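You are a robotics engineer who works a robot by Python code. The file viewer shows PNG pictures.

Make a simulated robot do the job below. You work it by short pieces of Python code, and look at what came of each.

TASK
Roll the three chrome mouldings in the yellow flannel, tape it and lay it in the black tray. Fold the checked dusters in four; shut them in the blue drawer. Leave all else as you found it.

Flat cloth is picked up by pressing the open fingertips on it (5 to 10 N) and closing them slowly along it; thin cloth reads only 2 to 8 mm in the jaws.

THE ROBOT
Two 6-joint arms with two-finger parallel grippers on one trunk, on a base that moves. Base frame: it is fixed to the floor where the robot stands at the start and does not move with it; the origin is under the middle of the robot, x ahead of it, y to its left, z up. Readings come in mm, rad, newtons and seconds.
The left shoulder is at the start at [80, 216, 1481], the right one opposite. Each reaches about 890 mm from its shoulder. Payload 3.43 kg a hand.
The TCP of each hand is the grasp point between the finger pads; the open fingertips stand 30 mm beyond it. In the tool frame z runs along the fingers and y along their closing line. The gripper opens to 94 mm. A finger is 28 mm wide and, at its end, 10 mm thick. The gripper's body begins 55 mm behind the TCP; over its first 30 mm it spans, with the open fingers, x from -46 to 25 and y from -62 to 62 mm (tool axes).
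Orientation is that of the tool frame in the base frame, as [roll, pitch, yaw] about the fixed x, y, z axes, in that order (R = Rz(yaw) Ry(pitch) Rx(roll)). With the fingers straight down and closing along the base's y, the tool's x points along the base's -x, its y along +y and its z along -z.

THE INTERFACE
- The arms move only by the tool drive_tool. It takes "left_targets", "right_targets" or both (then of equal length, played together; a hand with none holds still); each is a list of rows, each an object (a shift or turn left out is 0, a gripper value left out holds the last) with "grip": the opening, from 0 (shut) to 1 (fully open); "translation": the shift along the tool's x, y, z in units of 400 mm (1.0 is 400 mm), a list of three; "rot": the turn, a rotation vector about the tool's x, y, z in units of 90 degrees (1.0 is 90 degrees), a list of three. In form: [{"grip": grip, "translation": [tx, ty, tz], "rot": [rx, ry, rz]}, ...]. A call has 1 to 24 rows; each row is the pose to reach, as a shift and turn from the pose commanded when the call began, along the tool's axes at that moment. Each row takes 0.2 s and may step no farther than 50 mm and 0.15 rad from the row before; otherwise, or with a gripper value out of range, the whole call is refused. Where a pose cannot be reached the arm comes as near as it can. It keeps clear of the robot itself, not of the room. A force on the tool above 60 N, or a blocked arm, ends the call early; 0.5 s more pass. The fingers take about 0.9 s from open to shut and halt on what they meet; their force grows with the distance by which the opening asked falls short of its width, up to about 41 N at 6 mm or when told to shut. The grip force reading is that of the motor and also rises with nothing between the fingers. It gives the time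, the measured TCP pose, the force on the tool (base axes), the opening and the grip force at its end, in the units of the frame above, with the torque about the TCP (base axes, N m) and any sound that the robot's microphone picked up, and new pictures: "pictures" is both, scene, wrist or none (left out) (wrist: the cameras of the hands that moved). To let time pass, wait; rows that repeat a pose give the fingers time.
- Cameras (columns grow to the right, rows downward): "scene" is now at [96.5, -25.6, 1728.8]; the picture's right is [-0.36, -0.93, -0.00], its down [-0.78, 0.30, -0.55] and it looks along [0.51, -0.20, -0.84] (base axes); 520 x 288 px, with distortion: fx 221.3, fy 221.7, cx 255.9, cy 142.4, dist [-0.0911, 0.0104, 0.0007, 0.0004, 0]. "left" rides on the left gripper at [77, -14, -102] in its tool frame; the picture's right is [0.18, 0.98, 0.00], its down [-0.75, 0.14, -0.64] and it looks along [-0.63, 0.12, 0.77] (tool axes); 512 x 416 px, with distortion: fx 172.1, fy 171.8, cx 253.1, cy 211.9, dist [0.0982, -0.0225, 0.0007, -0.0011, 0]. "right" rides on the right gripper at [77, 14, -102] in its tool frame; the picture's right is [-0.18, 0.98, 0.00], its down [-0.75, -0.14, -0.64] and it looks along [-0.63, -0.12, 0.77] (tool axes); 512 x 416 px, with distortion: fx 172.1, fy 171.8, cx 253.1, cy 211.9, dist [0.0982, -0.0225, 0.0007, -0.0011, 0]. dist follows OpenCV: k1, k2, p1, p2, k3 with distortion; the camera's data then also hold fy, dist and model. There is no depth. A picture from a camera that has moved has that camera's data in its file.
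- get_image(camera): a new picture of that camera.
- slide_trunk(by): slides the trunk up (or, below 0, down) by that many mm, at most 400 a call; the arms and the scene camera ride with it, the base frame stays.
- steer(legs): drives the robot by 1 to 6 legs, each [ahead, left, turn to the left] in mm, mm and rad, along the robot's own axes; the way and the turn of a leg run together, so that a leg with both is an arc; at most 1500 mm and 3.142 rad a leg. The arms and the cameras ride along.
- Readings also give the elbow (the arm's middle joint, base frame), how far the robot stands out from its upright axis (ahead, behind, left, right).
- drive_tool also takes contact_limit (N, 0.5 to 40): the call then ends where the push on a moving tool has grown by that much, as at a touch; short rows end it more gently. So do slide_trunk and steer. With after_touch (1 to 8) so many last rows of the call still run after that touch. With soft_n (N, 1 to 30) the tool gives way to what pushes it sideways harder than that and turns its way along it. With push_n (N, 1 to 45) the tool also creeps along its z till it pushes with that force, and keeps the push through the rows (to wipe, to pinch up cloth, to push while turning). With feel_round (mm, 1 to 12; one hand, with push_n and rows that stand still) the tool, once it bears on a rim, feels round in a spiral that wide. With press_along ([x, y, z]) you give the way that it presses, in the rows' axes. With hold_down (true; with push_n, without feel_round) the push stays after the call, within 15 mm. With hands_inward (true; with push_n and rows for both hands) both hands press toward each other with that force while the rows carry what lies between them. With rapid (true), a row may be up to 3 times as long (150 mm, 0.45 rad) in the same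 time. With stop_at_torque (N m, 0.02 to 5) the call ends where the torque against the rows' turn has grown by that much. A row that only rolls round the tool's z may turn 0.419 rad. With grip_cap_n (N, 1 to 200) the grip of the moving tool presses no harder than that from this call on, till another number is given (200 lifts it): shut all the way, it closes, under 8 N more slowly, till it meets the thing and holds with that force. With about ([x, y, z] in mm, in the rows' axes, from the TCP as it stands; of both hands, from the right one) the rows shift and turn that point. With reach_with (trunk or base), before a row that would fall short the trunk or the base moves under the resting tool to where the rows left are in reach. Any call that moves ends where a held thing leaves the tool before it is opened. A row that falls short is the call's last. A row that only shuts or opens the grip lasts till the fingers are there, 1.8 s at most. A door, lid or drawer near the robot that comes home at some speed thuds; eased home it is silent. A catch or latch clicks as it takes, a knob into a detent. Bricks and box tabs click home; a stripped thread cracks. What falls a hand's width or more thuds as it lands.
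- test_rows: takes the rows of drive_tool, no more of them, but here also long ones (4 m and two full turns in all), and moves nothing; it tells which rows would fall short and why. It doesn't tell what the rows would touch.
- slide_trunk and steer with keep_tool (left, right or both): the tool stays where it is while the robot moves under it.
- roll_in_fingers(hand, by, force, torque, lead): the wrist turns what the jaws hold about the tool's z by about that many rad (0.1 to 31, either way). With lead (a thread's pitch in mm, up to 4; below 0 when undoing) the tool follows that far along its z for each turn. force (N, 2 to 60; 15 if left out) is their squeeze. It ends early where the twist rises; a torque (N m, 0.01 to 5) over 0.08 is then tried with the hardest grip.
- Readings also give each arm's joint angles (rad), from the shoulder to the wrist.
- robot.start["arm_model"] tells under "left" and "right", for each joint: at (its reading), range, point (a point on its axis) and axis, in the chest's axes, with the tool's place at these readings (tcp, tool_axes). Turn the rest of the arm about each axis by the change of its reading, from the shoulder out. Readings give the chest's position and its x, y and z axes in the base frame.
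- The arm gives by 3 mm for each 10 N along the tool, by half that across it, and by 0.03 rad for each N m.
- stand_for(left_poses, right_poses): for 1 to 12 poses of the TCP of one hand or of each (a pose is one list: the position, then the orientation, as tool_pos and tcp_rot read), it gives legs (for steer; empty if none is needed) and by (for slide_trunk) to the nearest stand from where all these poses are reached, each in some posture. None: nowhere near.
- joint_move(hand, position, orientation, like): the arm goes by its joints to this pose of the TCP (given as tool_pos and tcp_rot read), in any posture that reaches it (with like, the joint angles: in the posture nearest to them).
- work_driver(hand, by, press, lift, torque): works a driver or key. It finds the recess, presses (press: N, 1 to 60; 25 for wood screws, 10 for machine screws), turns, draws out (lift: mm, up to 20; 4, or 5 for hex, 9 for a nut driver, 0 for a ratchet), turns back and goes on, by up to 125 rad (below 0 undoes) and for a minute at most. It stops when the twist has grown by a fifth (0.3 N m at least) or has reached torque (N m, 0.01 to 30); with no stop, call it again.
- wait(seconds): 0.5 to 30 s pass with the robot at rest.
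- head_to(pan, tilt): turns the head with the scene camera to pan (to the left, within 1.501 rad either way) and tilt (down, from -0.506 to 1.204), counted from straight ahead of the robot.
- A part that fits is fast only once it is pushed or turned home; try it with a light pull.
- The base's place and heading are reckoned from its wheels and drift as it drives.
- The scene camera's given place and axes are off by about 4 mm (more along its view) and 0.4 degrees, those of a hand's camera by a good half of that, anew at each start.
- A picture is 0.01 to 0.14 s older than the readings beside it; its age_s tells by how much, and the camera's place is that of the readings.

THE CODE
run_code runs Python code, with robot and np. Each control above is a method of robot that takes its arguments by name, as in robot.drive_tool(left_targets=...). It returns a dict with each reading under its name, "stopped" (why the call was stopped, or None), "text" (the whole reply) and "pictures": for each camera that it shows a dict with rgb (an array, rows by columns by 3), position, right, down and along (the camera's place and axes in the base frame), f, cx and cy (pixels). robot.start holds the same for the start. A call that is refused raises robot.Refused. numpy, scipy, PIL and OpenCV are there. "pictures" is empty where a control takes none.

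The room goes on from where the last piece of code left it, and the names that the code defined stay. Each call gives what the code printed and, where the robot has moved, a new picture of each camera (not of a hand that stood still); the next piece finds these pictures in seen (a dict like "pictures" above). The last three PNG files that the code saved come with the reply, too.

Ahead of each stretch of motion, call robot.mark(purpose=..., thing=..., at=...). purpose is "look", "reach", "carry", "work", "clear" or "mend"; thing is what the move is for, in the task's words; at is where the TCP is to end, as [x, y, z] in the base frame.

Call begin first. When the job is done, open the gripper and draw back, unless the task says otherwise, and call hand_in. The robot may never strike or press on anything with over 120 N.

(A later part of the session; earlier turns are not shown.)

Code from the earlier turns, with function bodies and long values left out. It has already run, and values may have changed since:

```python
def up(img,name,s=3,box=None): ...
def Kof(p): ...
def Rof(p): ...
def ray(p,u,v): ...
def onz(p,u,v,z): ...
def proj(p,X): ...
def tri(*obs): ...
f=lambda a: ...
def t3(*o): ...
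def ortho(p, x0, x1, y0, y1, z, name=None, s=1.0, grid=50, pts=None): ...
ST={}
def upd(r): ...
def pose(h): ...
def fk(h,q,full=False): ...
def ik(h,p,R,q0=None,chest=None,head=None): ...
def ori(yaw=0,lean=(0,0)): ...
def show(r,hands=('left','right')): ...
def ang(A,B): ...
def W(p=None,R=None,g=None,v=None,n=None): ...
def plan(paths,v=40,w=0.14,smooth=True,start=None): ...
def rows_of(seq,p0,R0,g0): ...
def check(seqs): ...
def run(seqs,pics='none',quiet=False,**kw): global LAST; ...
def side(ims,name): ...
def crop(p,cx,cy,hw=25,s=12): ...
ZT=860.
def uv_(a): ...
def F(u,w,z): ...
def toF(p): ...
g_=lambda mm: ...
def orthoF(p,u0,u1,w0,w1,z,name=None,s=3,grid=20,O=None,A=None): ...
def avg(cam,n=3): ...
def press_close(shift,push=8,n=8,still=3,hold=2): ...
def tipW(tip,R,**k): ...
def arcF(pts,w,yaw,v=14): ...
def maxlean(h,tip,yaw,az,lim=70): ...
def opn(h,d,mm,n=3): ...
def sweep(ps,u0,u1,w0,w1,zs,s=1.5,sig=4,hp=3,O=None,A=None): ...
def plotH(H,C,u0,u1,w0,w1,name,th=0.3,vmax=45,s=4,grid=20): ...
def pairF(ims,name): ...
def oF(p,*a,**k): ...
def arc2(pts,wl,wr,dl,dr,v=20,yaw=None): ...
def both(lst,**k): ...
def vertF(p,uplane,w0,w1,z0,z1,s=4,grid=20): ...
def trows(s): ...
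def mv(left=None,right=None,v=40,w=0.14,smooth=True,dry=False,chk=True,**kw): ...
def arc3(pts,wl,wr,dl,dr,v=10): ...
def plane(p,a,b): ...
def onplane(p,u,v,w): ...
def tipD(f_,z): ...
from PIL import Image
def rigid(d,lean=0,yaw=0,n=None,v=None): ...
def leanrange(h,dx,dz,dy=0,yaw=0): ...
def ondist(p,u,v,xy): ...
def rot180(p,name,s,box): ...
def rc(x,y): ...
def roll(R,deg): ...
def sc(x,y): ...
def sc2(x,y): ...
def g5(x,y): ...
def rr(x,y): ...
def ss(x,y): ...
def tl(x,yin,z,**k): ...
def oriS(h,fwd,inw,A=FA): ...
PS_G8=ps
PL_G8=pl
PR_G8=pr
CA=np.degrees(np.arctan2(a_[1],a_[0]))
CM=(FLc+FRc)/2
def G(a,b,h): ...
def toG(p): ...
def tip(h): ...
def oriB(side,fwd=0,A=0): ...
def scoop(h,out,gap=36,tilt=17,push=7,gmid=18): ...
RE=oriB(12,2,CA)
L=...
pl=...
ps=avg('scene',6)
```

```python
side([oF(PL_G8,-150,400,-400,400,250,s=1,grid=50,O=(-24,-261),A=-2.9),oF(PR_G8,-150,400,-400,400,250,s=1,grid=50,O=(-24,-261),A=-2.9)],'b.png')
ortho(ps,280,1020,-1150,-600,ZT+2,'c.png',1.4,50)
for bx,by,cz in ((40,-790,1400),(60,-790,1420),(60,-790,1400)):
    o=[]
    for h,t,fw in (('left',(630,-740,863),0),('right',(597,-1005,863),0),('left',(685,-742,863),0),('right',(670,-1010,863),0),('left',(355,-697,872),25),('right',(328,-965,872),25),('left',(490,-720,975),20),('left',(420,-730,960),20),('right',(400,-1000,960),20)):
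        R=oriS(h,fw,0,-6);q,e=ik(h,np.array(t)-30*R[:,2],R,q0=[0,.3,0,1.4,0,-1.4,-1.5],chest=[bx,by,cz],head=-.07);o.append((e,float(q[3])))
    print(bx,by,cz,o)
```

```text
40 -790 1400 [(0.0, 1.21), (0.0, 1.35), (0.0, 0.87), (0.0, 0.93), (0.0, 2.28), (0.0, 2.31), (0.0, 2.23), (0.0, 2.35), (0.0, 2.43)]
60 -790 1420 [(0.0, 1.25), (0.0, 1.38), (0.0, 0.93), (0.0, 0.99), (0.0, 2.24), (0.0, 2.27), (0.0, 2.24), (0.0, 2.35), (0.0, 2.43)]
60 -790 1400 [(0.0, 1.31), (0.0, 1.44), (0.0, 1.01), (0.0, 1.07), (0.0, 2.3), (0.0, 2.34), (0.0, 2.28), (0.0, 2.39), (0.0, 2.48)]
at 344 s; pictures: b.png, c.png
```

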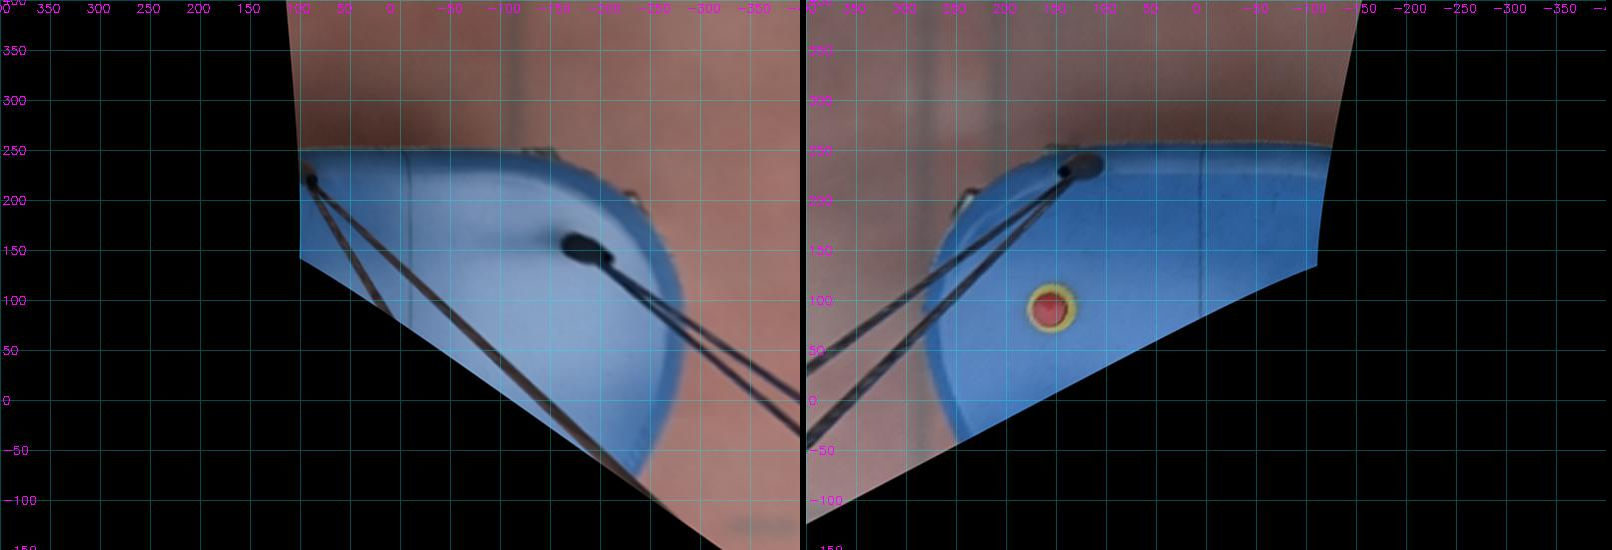

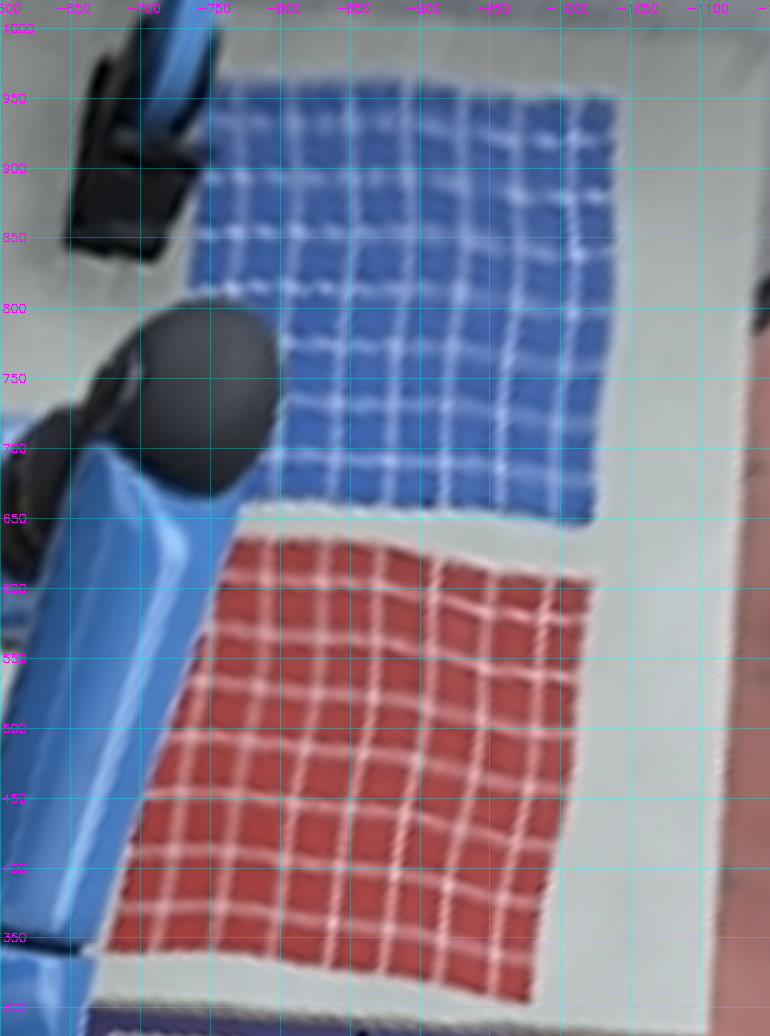

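```python
robot.mark(purpose='reach',thing='red checked duster',at=[625,-745,893])
r=robot.steer(legs=[[84,-543,0]]);show(r);print(r['robot x, y, heading'],r['chest position'])
r=robot.head_to(pan=0.0,tilt=1.12);upd(r)
ps=avg('scene',6);pl=avg('left',5);pr=avg('right',5)
ortho(ps,250,1020,-1150,-200,ZT+2,'c.png',1.2,50)
```

```text
t 347.9 stopped: None
  left [569.2, -901.2, 994.2] [3.107, 0.244, -3.047] F [-0.2, 0.5, -0.5] open 31.7 gf 0.0 q [-0.63, 0.44, 0.0, 1.51, -0.2, -1.8, 0.71]
  right [574.8, -1056.1, 988.9] [-2.894, 0.201, -1.426] F [-1.3, -0.2, 3.0] open 37.8 gf 0.0 q [0.12, 0.24, 0.0, 1.79, 0.27, -1.83, -1.76]
[37.8, -816.4, -0.039] [42.6, -814.4, 1420.1]
at 349 s; pictures: scene, right, left, c.png
```

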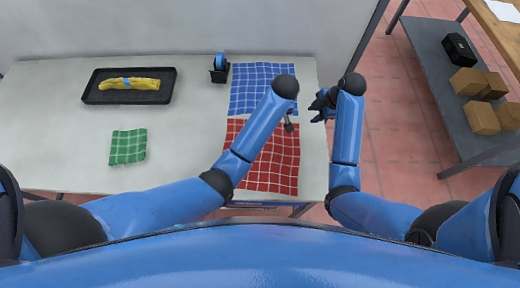

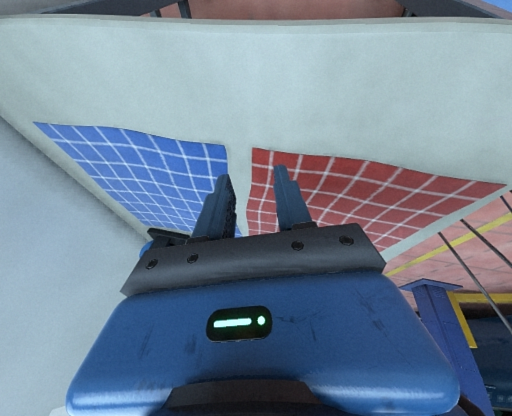

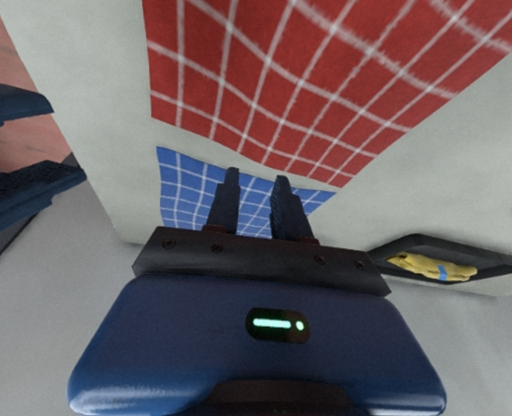

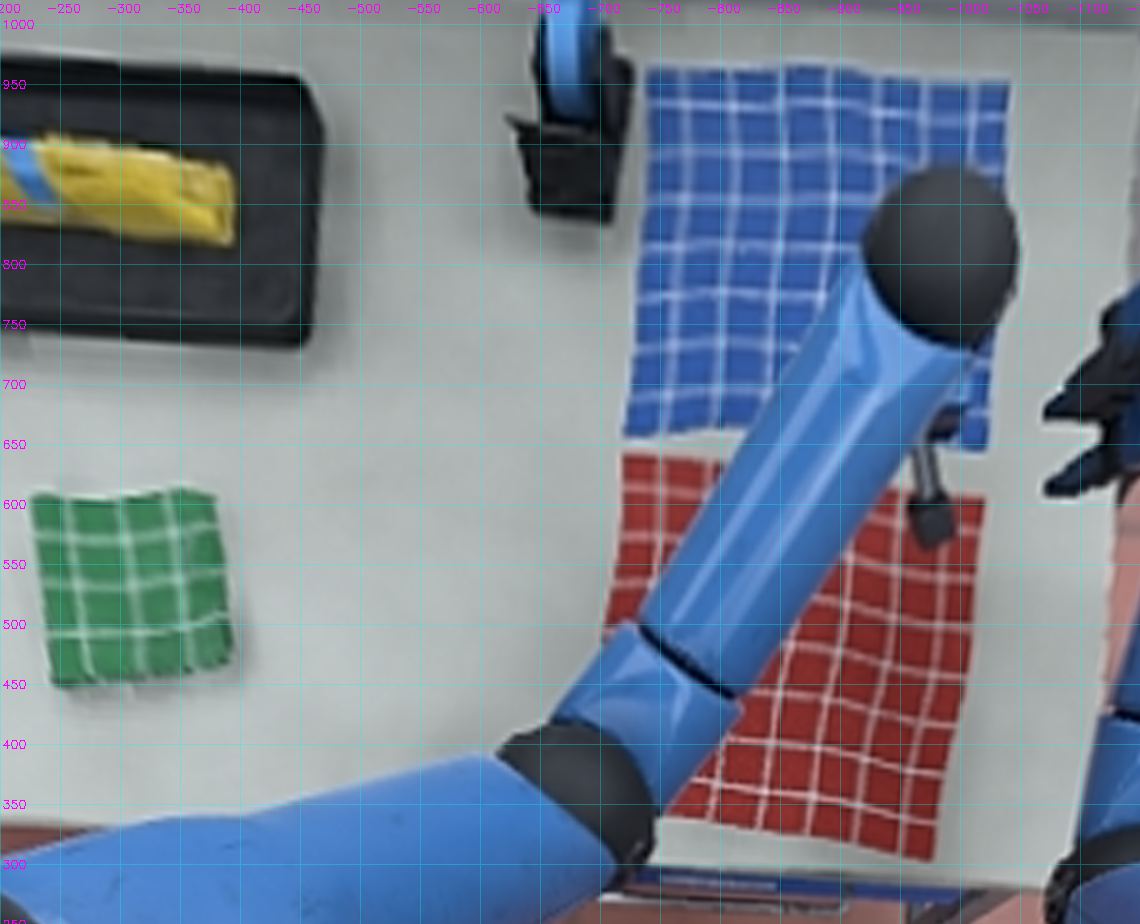

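```python
def oo(p,x0,x1,y0,y1,z,s,grid=20):
    ortho(p,x0,x1,y0,y1,z,'_t.png',s,grid);return np.array(Image.open('_t.png'))
side([oo(pl,560,700,-1060,-680,ZT+2,3)],'a.png')
side([oo(pr,270,700,-1060,-940,ZT+2,2.4),oo(pr,290,380,-760,-640,ZT+2,3)],'b.png')
```

```text
at 349 s; pictures: a.png, _t.png, b.png
```

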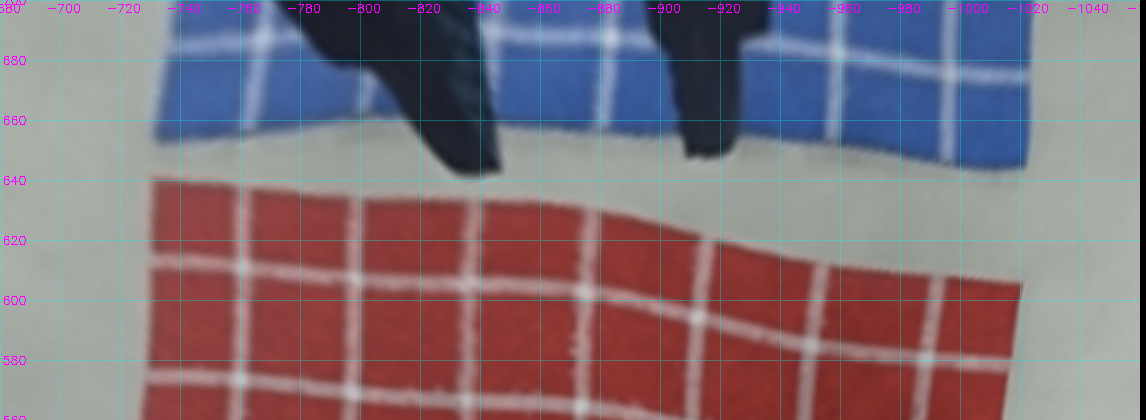

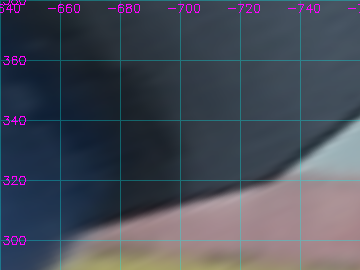

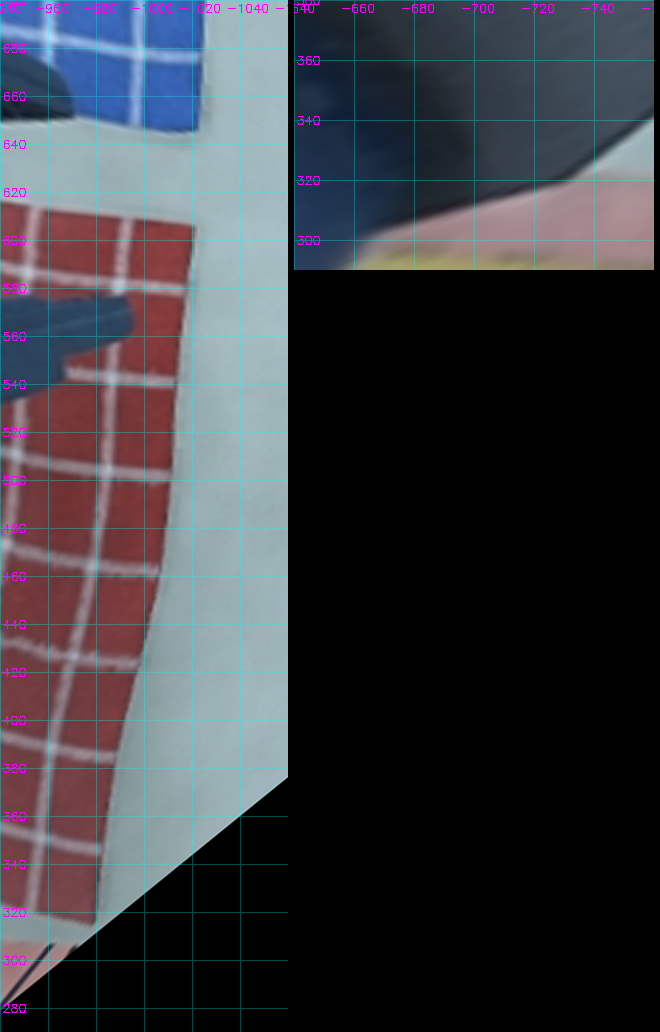

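```python
AR=-5.5;aR=np.array([np.cos(np.radians(AR)),np.sin(np.radians(AR)),0]);bR=np.array([-aR[1],aR[0],0])
EL=np.array([637.8,-760,ZT]);ER=np.array([607.5,-1004,ZT])
RLp=oriS('left',-4,0,AR);RRp=oriS('right',-4,0,AR)
L=[tipW([595,-810,960],ori(-45,(10,0))),tipW(EL-aR*14+[0,0,55],oriS('left',2,0,AR),g=g_(26)),tipW(EL-aR*11+[0,0,24],RLp,v=16)]
Rr=[tipW([585,-1040,950],oriS('right',10,8,AR)),tipW(ER-aR*14+[0,0,55],oriS('right',2,0,AR),g=g_(26)),tipW(ER-aR*11+[0,0,24],RRp,v=16)]
if mv(left=L,right=Rr,dry=True,v=30):
    r=mv(left=L,right=Rr,v=30)
    ps=avg('scene',5);pl=avg('left',4);pr=avg('right',4)
    side([oo(pl,580,690,-800,-700,ZT+2,6,10),oo(pr,550,660,-1050,-950,ZT+2,6,10)],'a.png')
    side([oo(pl,290,690,-760,-640,ZT+2,2),oo(pr,290,690,-1060,-940,ZT+2,2),oo(ps,290,690,-1060,-640,ZT+2,2)],'b.png')
    print(tip('left'),tip('right'))
```

```text
every row is in reach
check left 16 rows; bad [] max joint step 0.16 end q [-0.25, 0.53, 0.0, 1.14, 0.01, -1.73, -1.37]
check right 16 rows; bad [] max joint step 0.11 end q [-0.11, 0.42, 0.0, 1.31, 0.01, -1.8, -1.41]
t 352.7 stopped: None
  left [629.8, -758.9, 913.7] [-3.073, -0.003, 1.47] F [0.0, 0.5, 0.6] open 25.9 gf 0.0 q [-0.25, 0.52, 0.0, 1.14, 0.01, -1.73, -1.38]
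  right [599.1, -1002.7, 913.9] [3.07, 0.002, -1.665] F [-1.7, -1.9, 1.4] open 27.8 gf 0.0 q [-0.11, 0.42, 0.0, 1.32, 0.01, -1.8, -1.41]
  >> left joints allow a turn about the tool's z of: [1.571, -4.363] | right joints allow a turn about the tool's z of: [4.363, -1.571]
[ 627.76330503 -758.60376426  883.7706813 ] [  596.96919894 -1002.43856203   883.97690963]
at 353 s; pictures: scene, right, left, a.png, _t.png, b.png
```

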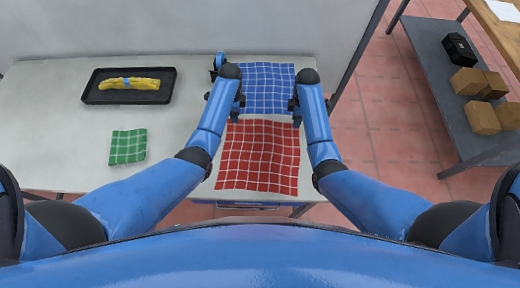

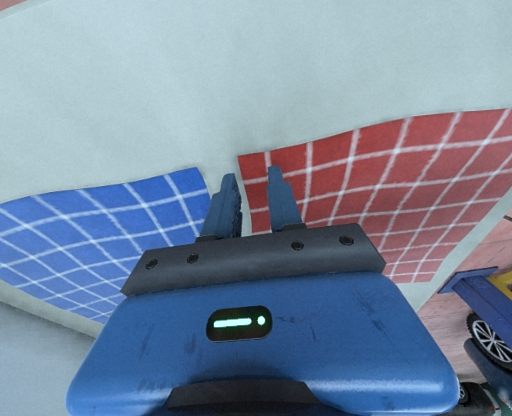

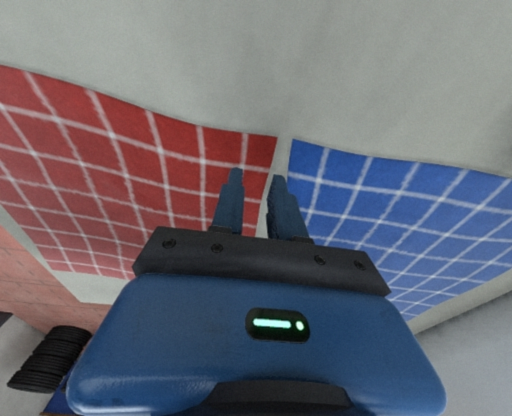

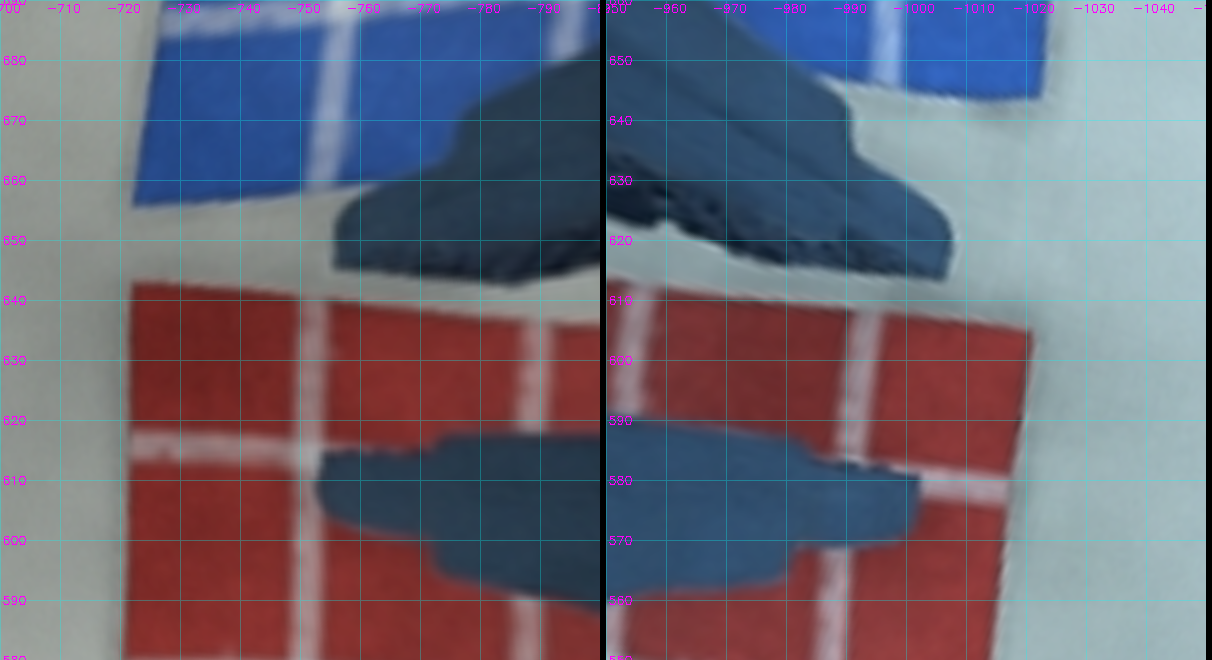

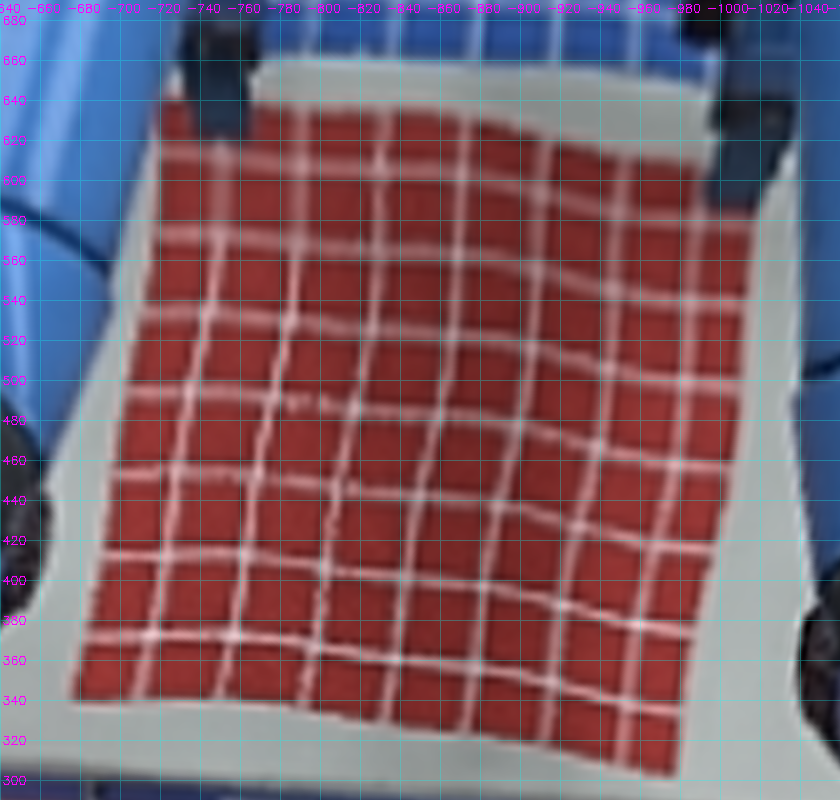

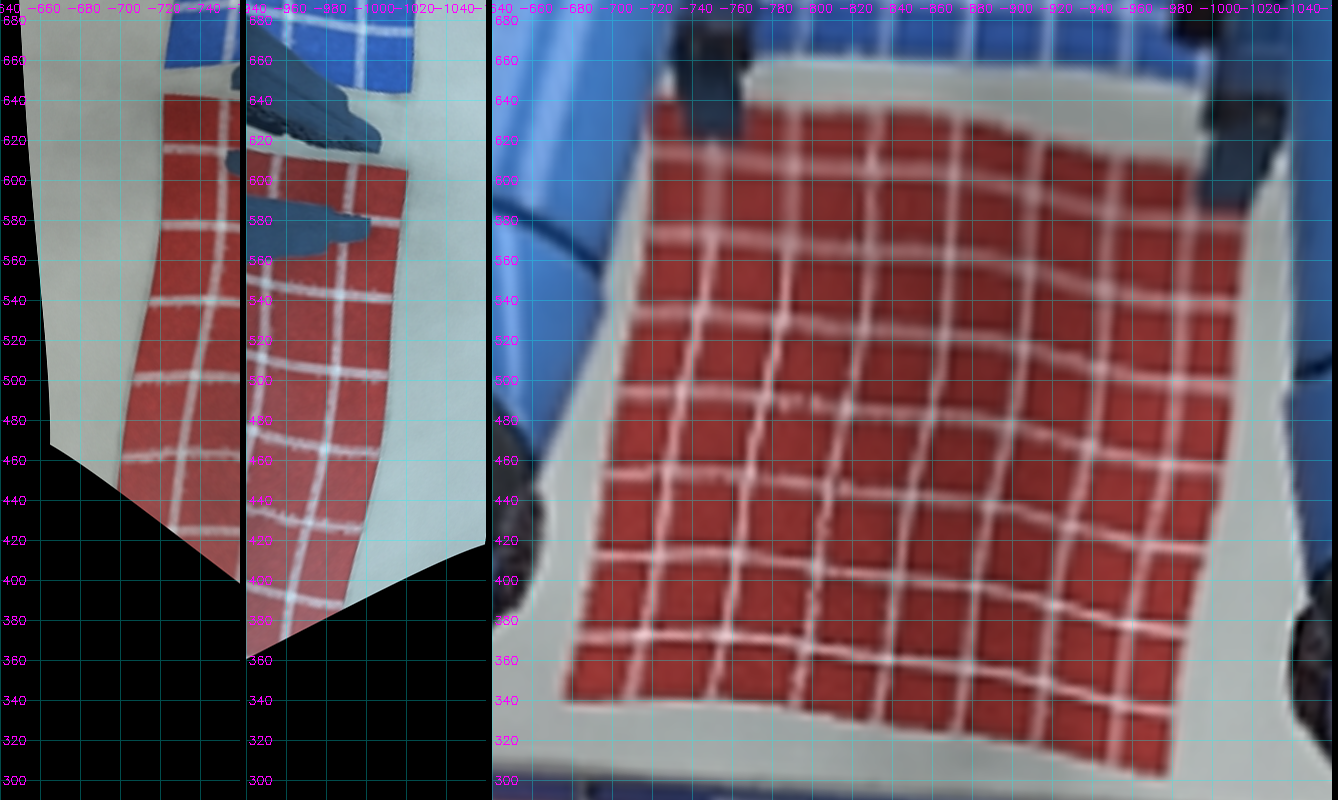

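```python
def scoop2(outs,gap=26,tilt=4,push=7,gmid=13):
    c,s=np.cos(np.radians(tilt)),np.sin(np.radians(tilt));d=(gap-gmid)/2;paths={}
    for h,out in outs.items():
        p,R=pose(h);p1=p-out*d*c+[0,0,-d*s];p2=p1-out*gmid/2*c+[0,0,gmid/2*s*.8]
        paths[h]=[W(p,n=3),W(p1,g=g_(gmid),n=4),W(p2,g=0,n=4),W(n=2)]
    return run(plan(paths,smooth=False),push_n=push)
r=mv(left=[tipW([630,-752,ZT+5],RLp,v=12)],right=[tipW([596.5,-1003,ZT+5],RRp,v=12)],quiet=True)
r=scoop2({'left':aR,'right':aR})
pl=avg('left',3);pr=avg('right',3);print(tip('left'),tip('right'))
side([np.array(Image.fromarray(p['rgb'][110:245,180:330]).resize((750,675),Image.LANCZOS)) for p in (pl,pr)],'b.png')
```

```text
t 356.4 stopped: None
  left [618.6, -751.6, 890.9] [-3.079, 0.007, 1.477] F [1.8, -0.7, 7.7] open 0.0 gf 31.8 q [-0.24, 0.48, 0.0, 1.13, 0.02, -1.68, -1.38]
  right [585.2, -1002.3, 891.3] [3.074, 0.002, -1.672] F [1.1, -1.2, 6.4] open 2.2 gf 32.9 q [-0.11, 0.38, 0.0, 1.31, 0.01, -1.75, -1.4]
  >> left joints allow a turn about the tool's z of: [1.571, -4.363] | right joints allow a turn about the tool's z of: [4.363, -1.571]
[ 616.71206529 -751.63290991  860.95948198] [  583.19017982 -1002.03573071   861.36856528]
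at 357 s; pictures: scene, right, left, b.png
```

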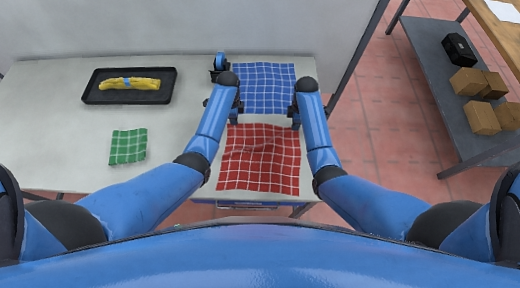

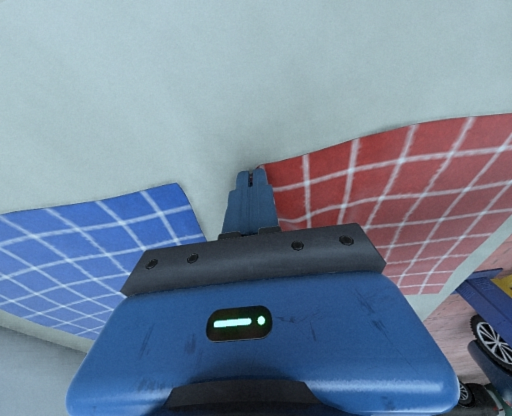

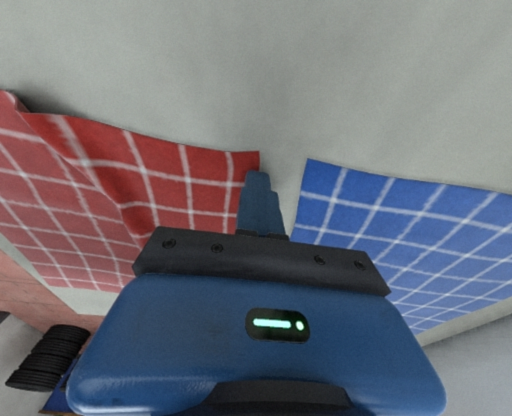

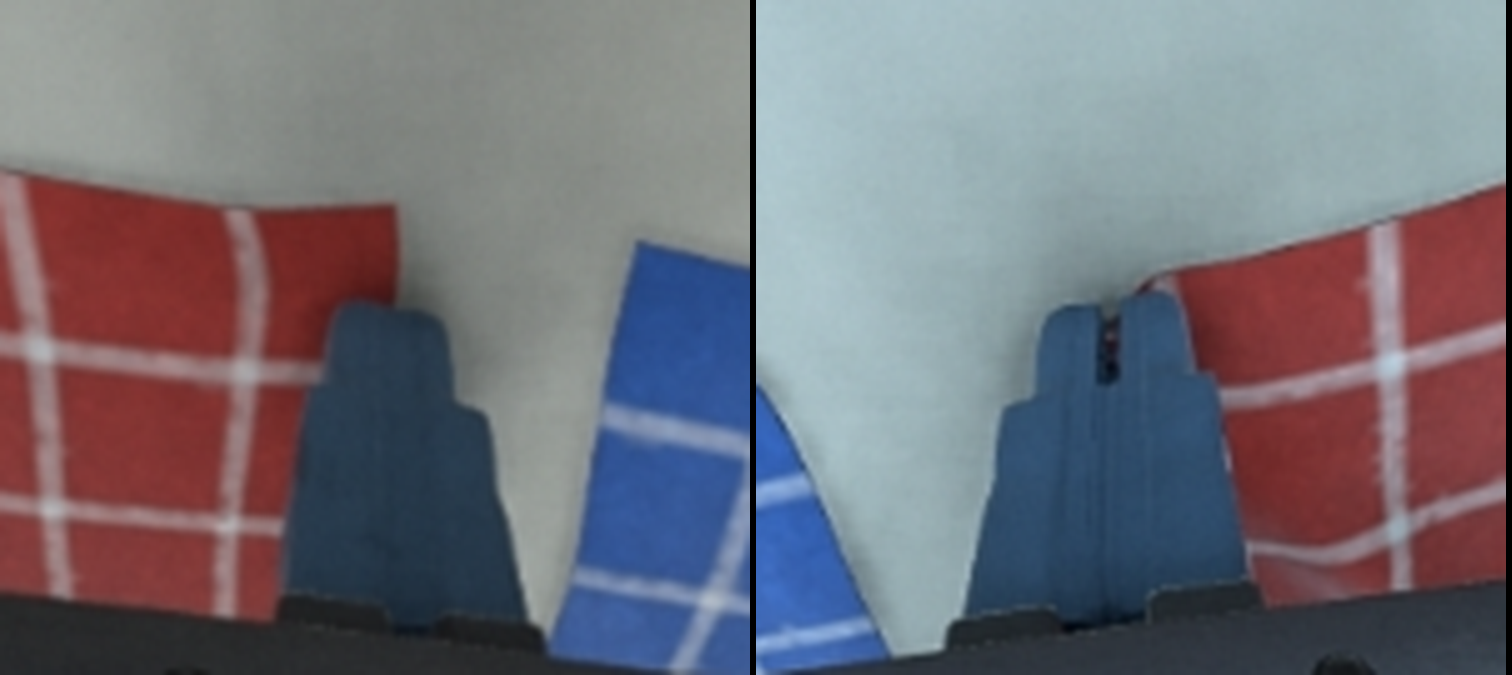

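```python
side([oo(pl,560,670,-800,-700,ZT+1,6,10)],'a.png')
RLp=oriS('left',0.5,0,AR)
robot.mark(purpose='mend',thing='red checked duster: left far corner',at=[607,-748,891])
r=mv(left=[tipW([617,-751,ZT+10],oriS('left',-2,0,AR),n=1),tipW([607,-746,ZT+9],RLp,g=g_(30),n=3),tipW([606.5,-746,ZT+4],RLp,n=1)],smooth=False,quiet=True)
pl=avg('left',3);side([oo(pl,560,670,-800,-700,ZT+1,6,10),np.array(Image.fromarray(pl['rgb'][110:245,180:330]).resize((750,675),Image.LANCZOS))],'b.png');print(tip('left'),ST['left_opening'],ST['right_opening'])
```

```text
[ 605.30102397 -745.40040075  861.60032861] 30.1 2.2
at 358 s; pictures: scene, left, a.png, _t.png, b.png
```

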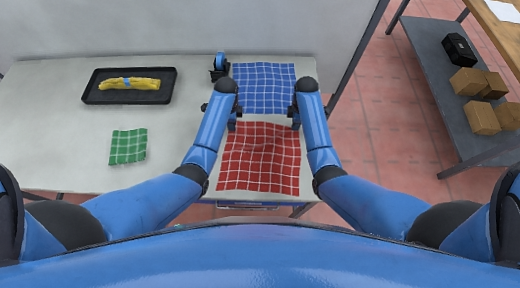

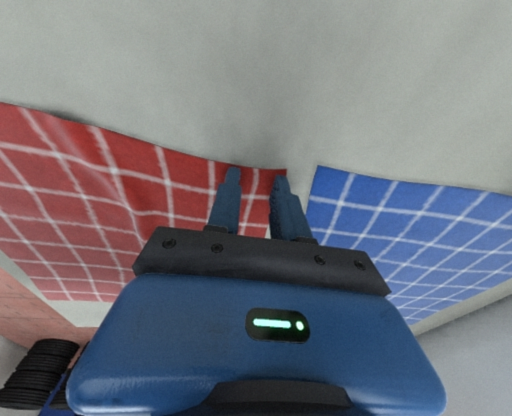

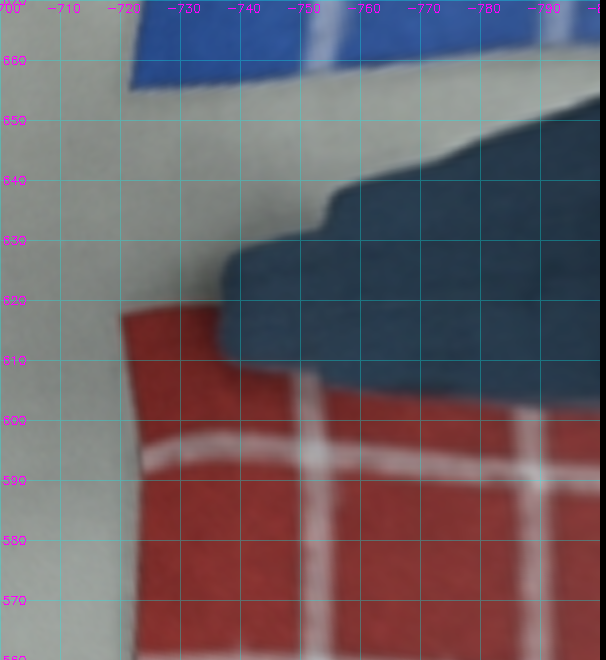

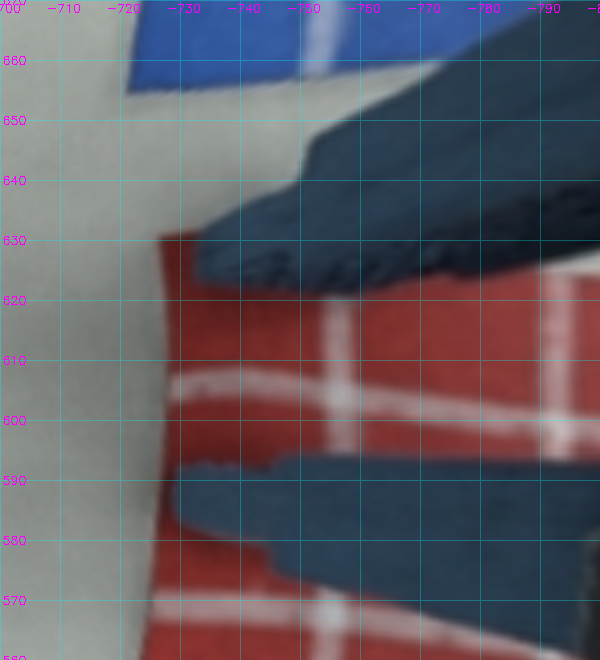

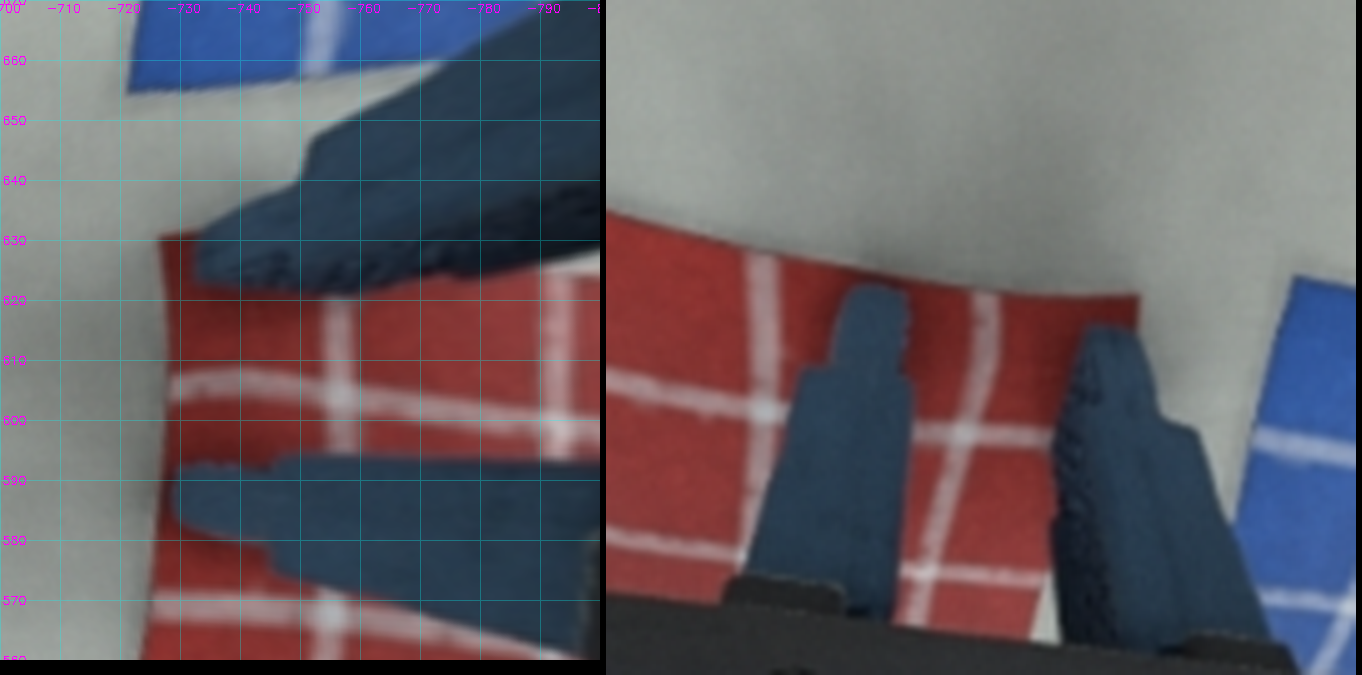

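```python
r=mv(left=[tipW([610,-748,ZT+11],RLp,n=1),tipW([619.5,-749,ZT+10],RLp,g=g_(30),n=1),tipW([619.5,-749,ZT+5],RLp,n=2)],smooth=False,quiet=True)
pl=avg('left',3);im1=oo(pl,560,670,-800,-700,ZT+1,6,10);print(tip('left'))
side([im1,np.array(Image.fromarray(pl['rgb'][110:245,180:330]).resize((750,675),Image.LANCZOS))],'b.png')
```

```text
[ 619.22089775 -749.39222846  865.40314633]
at 359 s; pictures: scene, left, _t.png, b.png
```

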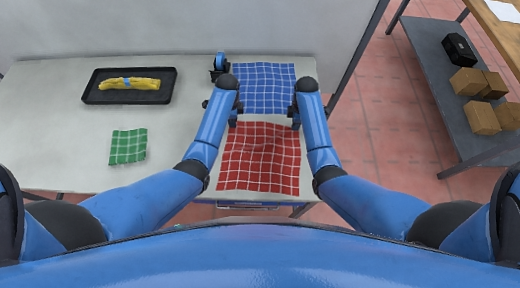

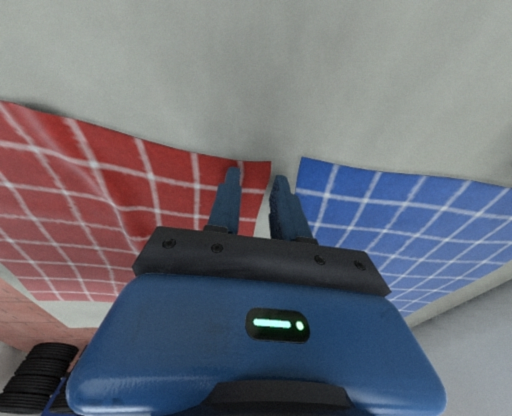

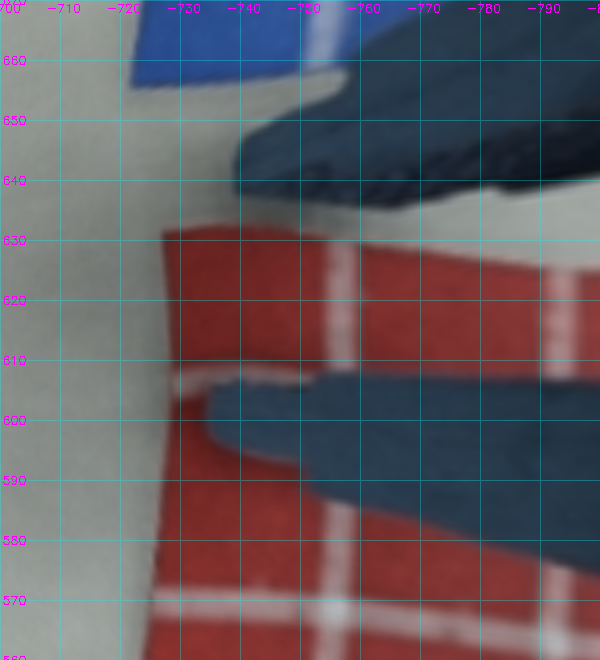

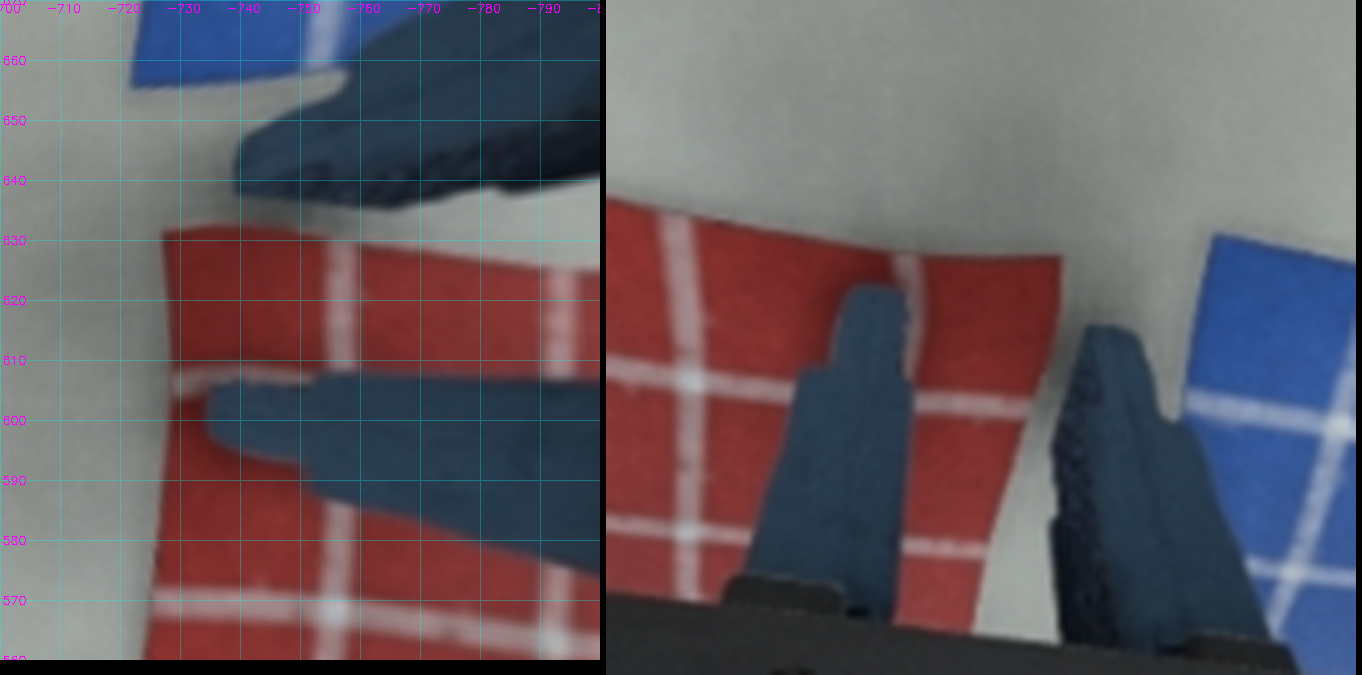

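```python
r=press_close({'left':-aR*11},push=8)
pl=avg('left',3);print(tip('left'),tip('right'),ST['right_contact_force'])
up(pl['rgb'],'b.png',5,(180,110,330,245))
```

```text
t 361.7 stopped: None
  left [609.9, -748.8, 891.1] [3.122, -0.003, 1.47] F [3.9, 0.7, 10.6] open 2.2 gf 37.9 q [-0.25, 0.4, 0.0, 1.27, -0.01, -1.65, -1.38]
  >> left joints allow a turn about the tool's z of: [1.571, -4.363]
[ 610.49381339 -748.7696161   861.10589287] [  583.06040207 -1002.03271086   861.37060647] [1.1, -1.7, 5.5]
at 362 s; pictures: scene, left, b.png
```

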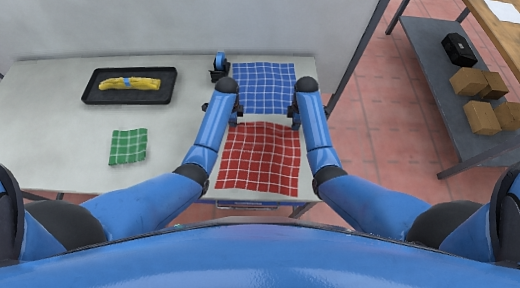

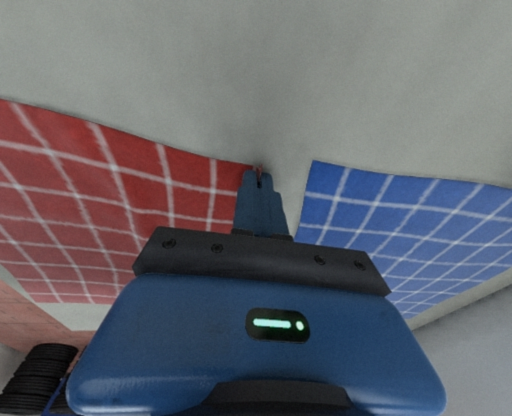

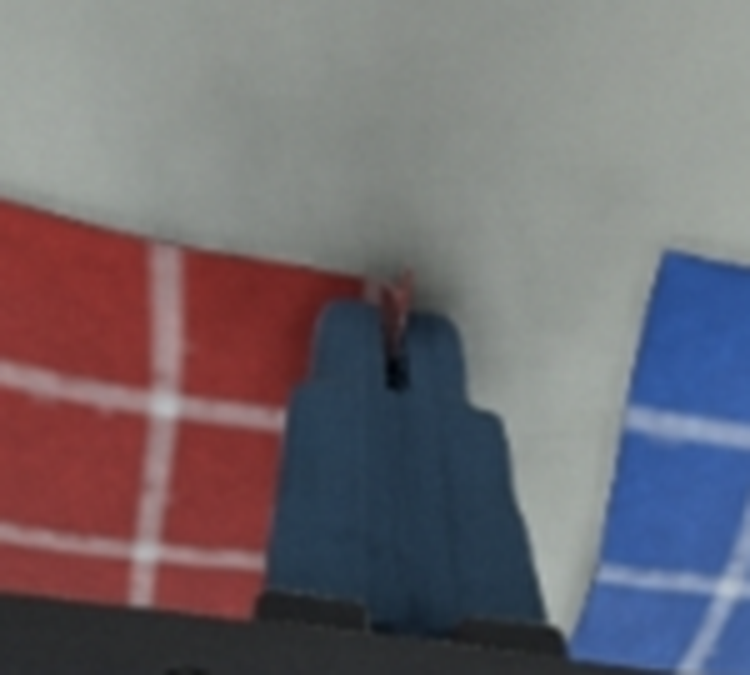

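```python
def fold_path(start,end,prof,A0,A1):
    """start,end: tips (3d) of one hand; prof: (fraction, height, forward lean)"""
    return [(start+(end-start)*f,h,fw,A0+(A1-A0)*f) for f,h,fw in prof]
NL=np.array([341,-677,ZT]);NR=np.array([305,-978,ZT])
bN=(NL-NR)/np.linalg.norm(NL-NR);aN=np.array([bN[1],-bN[0],0]);AN=np.degrees(np.arctan2(aN[1],aN[0]))
eL=NL-bN*26+aN*24;eR=NR+bN*19+aN*24
prof=[(.02,32,5),(.17,84,15),(.42,114,24),(.70,100,30),(.89,58,34),(.96,32,35)]
paths={}
for h,e in (('left',eL),('right',eR)):
    s0=tip(h);s0[2]=ZT
    paths[h]=[tipW(p+[0,0,hh],oriS(h,fw,0,A)) for p,hh,fw,A in fold_path(s0,e,prof,AR,AN)]
print(eL,eR,np.linalg.norm(eL-eR))
robot.mark(purpose='work',thing='red checked duster: first fold',at=[float(x) for x in paths['right'][-1]['p']])
if mv(**paths,dry=True,v=24):
    r=mv(**paths,v=24)
    ps=avg('scene',4);pl=avg('left',4);pr=avg('right',4)
    side([np.array(Image.fromarray(p['rgb'][60:245,140:370]).resize((920,740),Image.LANCZOS)) for p in (pl,pr)],'b.png')
    side([oo(pl,290,520,-760,-640,ZT+2,3),oo(pr,290,520,-1040,-920,ZT+2,3),oo(ps,290,520,-1040,-640,ZT+2,3)],'a.png')
```

```text
[ 361.74253665 -705.66613287  860.        ] [ 331.08651078 -961.98457134  860.        ] 258.1451797406648
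every row is in reach
check left 18 rows; bad [] max joint step 0.15 end q [-0.64, -0.62, 0.0, 2.25, -0.35, -1.11, -0.94]
check right 18 rows; bad [] max joint step 0.13 end q [-0.79, -0.65, 0.0, 2.26, -0.48, -1.23, -0.63]
t 366.3 stopped: None
  left [353.7, -705.6, 913.6] [2.541, 0.0, 1.456] F [1.1, 1.1, 0.9] open 2.2 gf 38.7 q [-0.64, -0.62, 0.0, 2.24, -0.34, -1.12, -0.93]
  right [324.4, -962.5, 914.6] [-2.529, -0.002, -1.686] F [0.1, -1.3, 3.4] open 2.2 gf 30.8 q [-0.79, -0.65, 0.0, 2.25, -0.48, -1.22, -0.63]
  >> left joints allow a turn about the tool's z of: [2.094, -3.84] | right joints allow a turn about the tool's z of: [3.491, -2.269]
at 366 s; pictures: scene, right, left, b.png, _t.png, a.png
```

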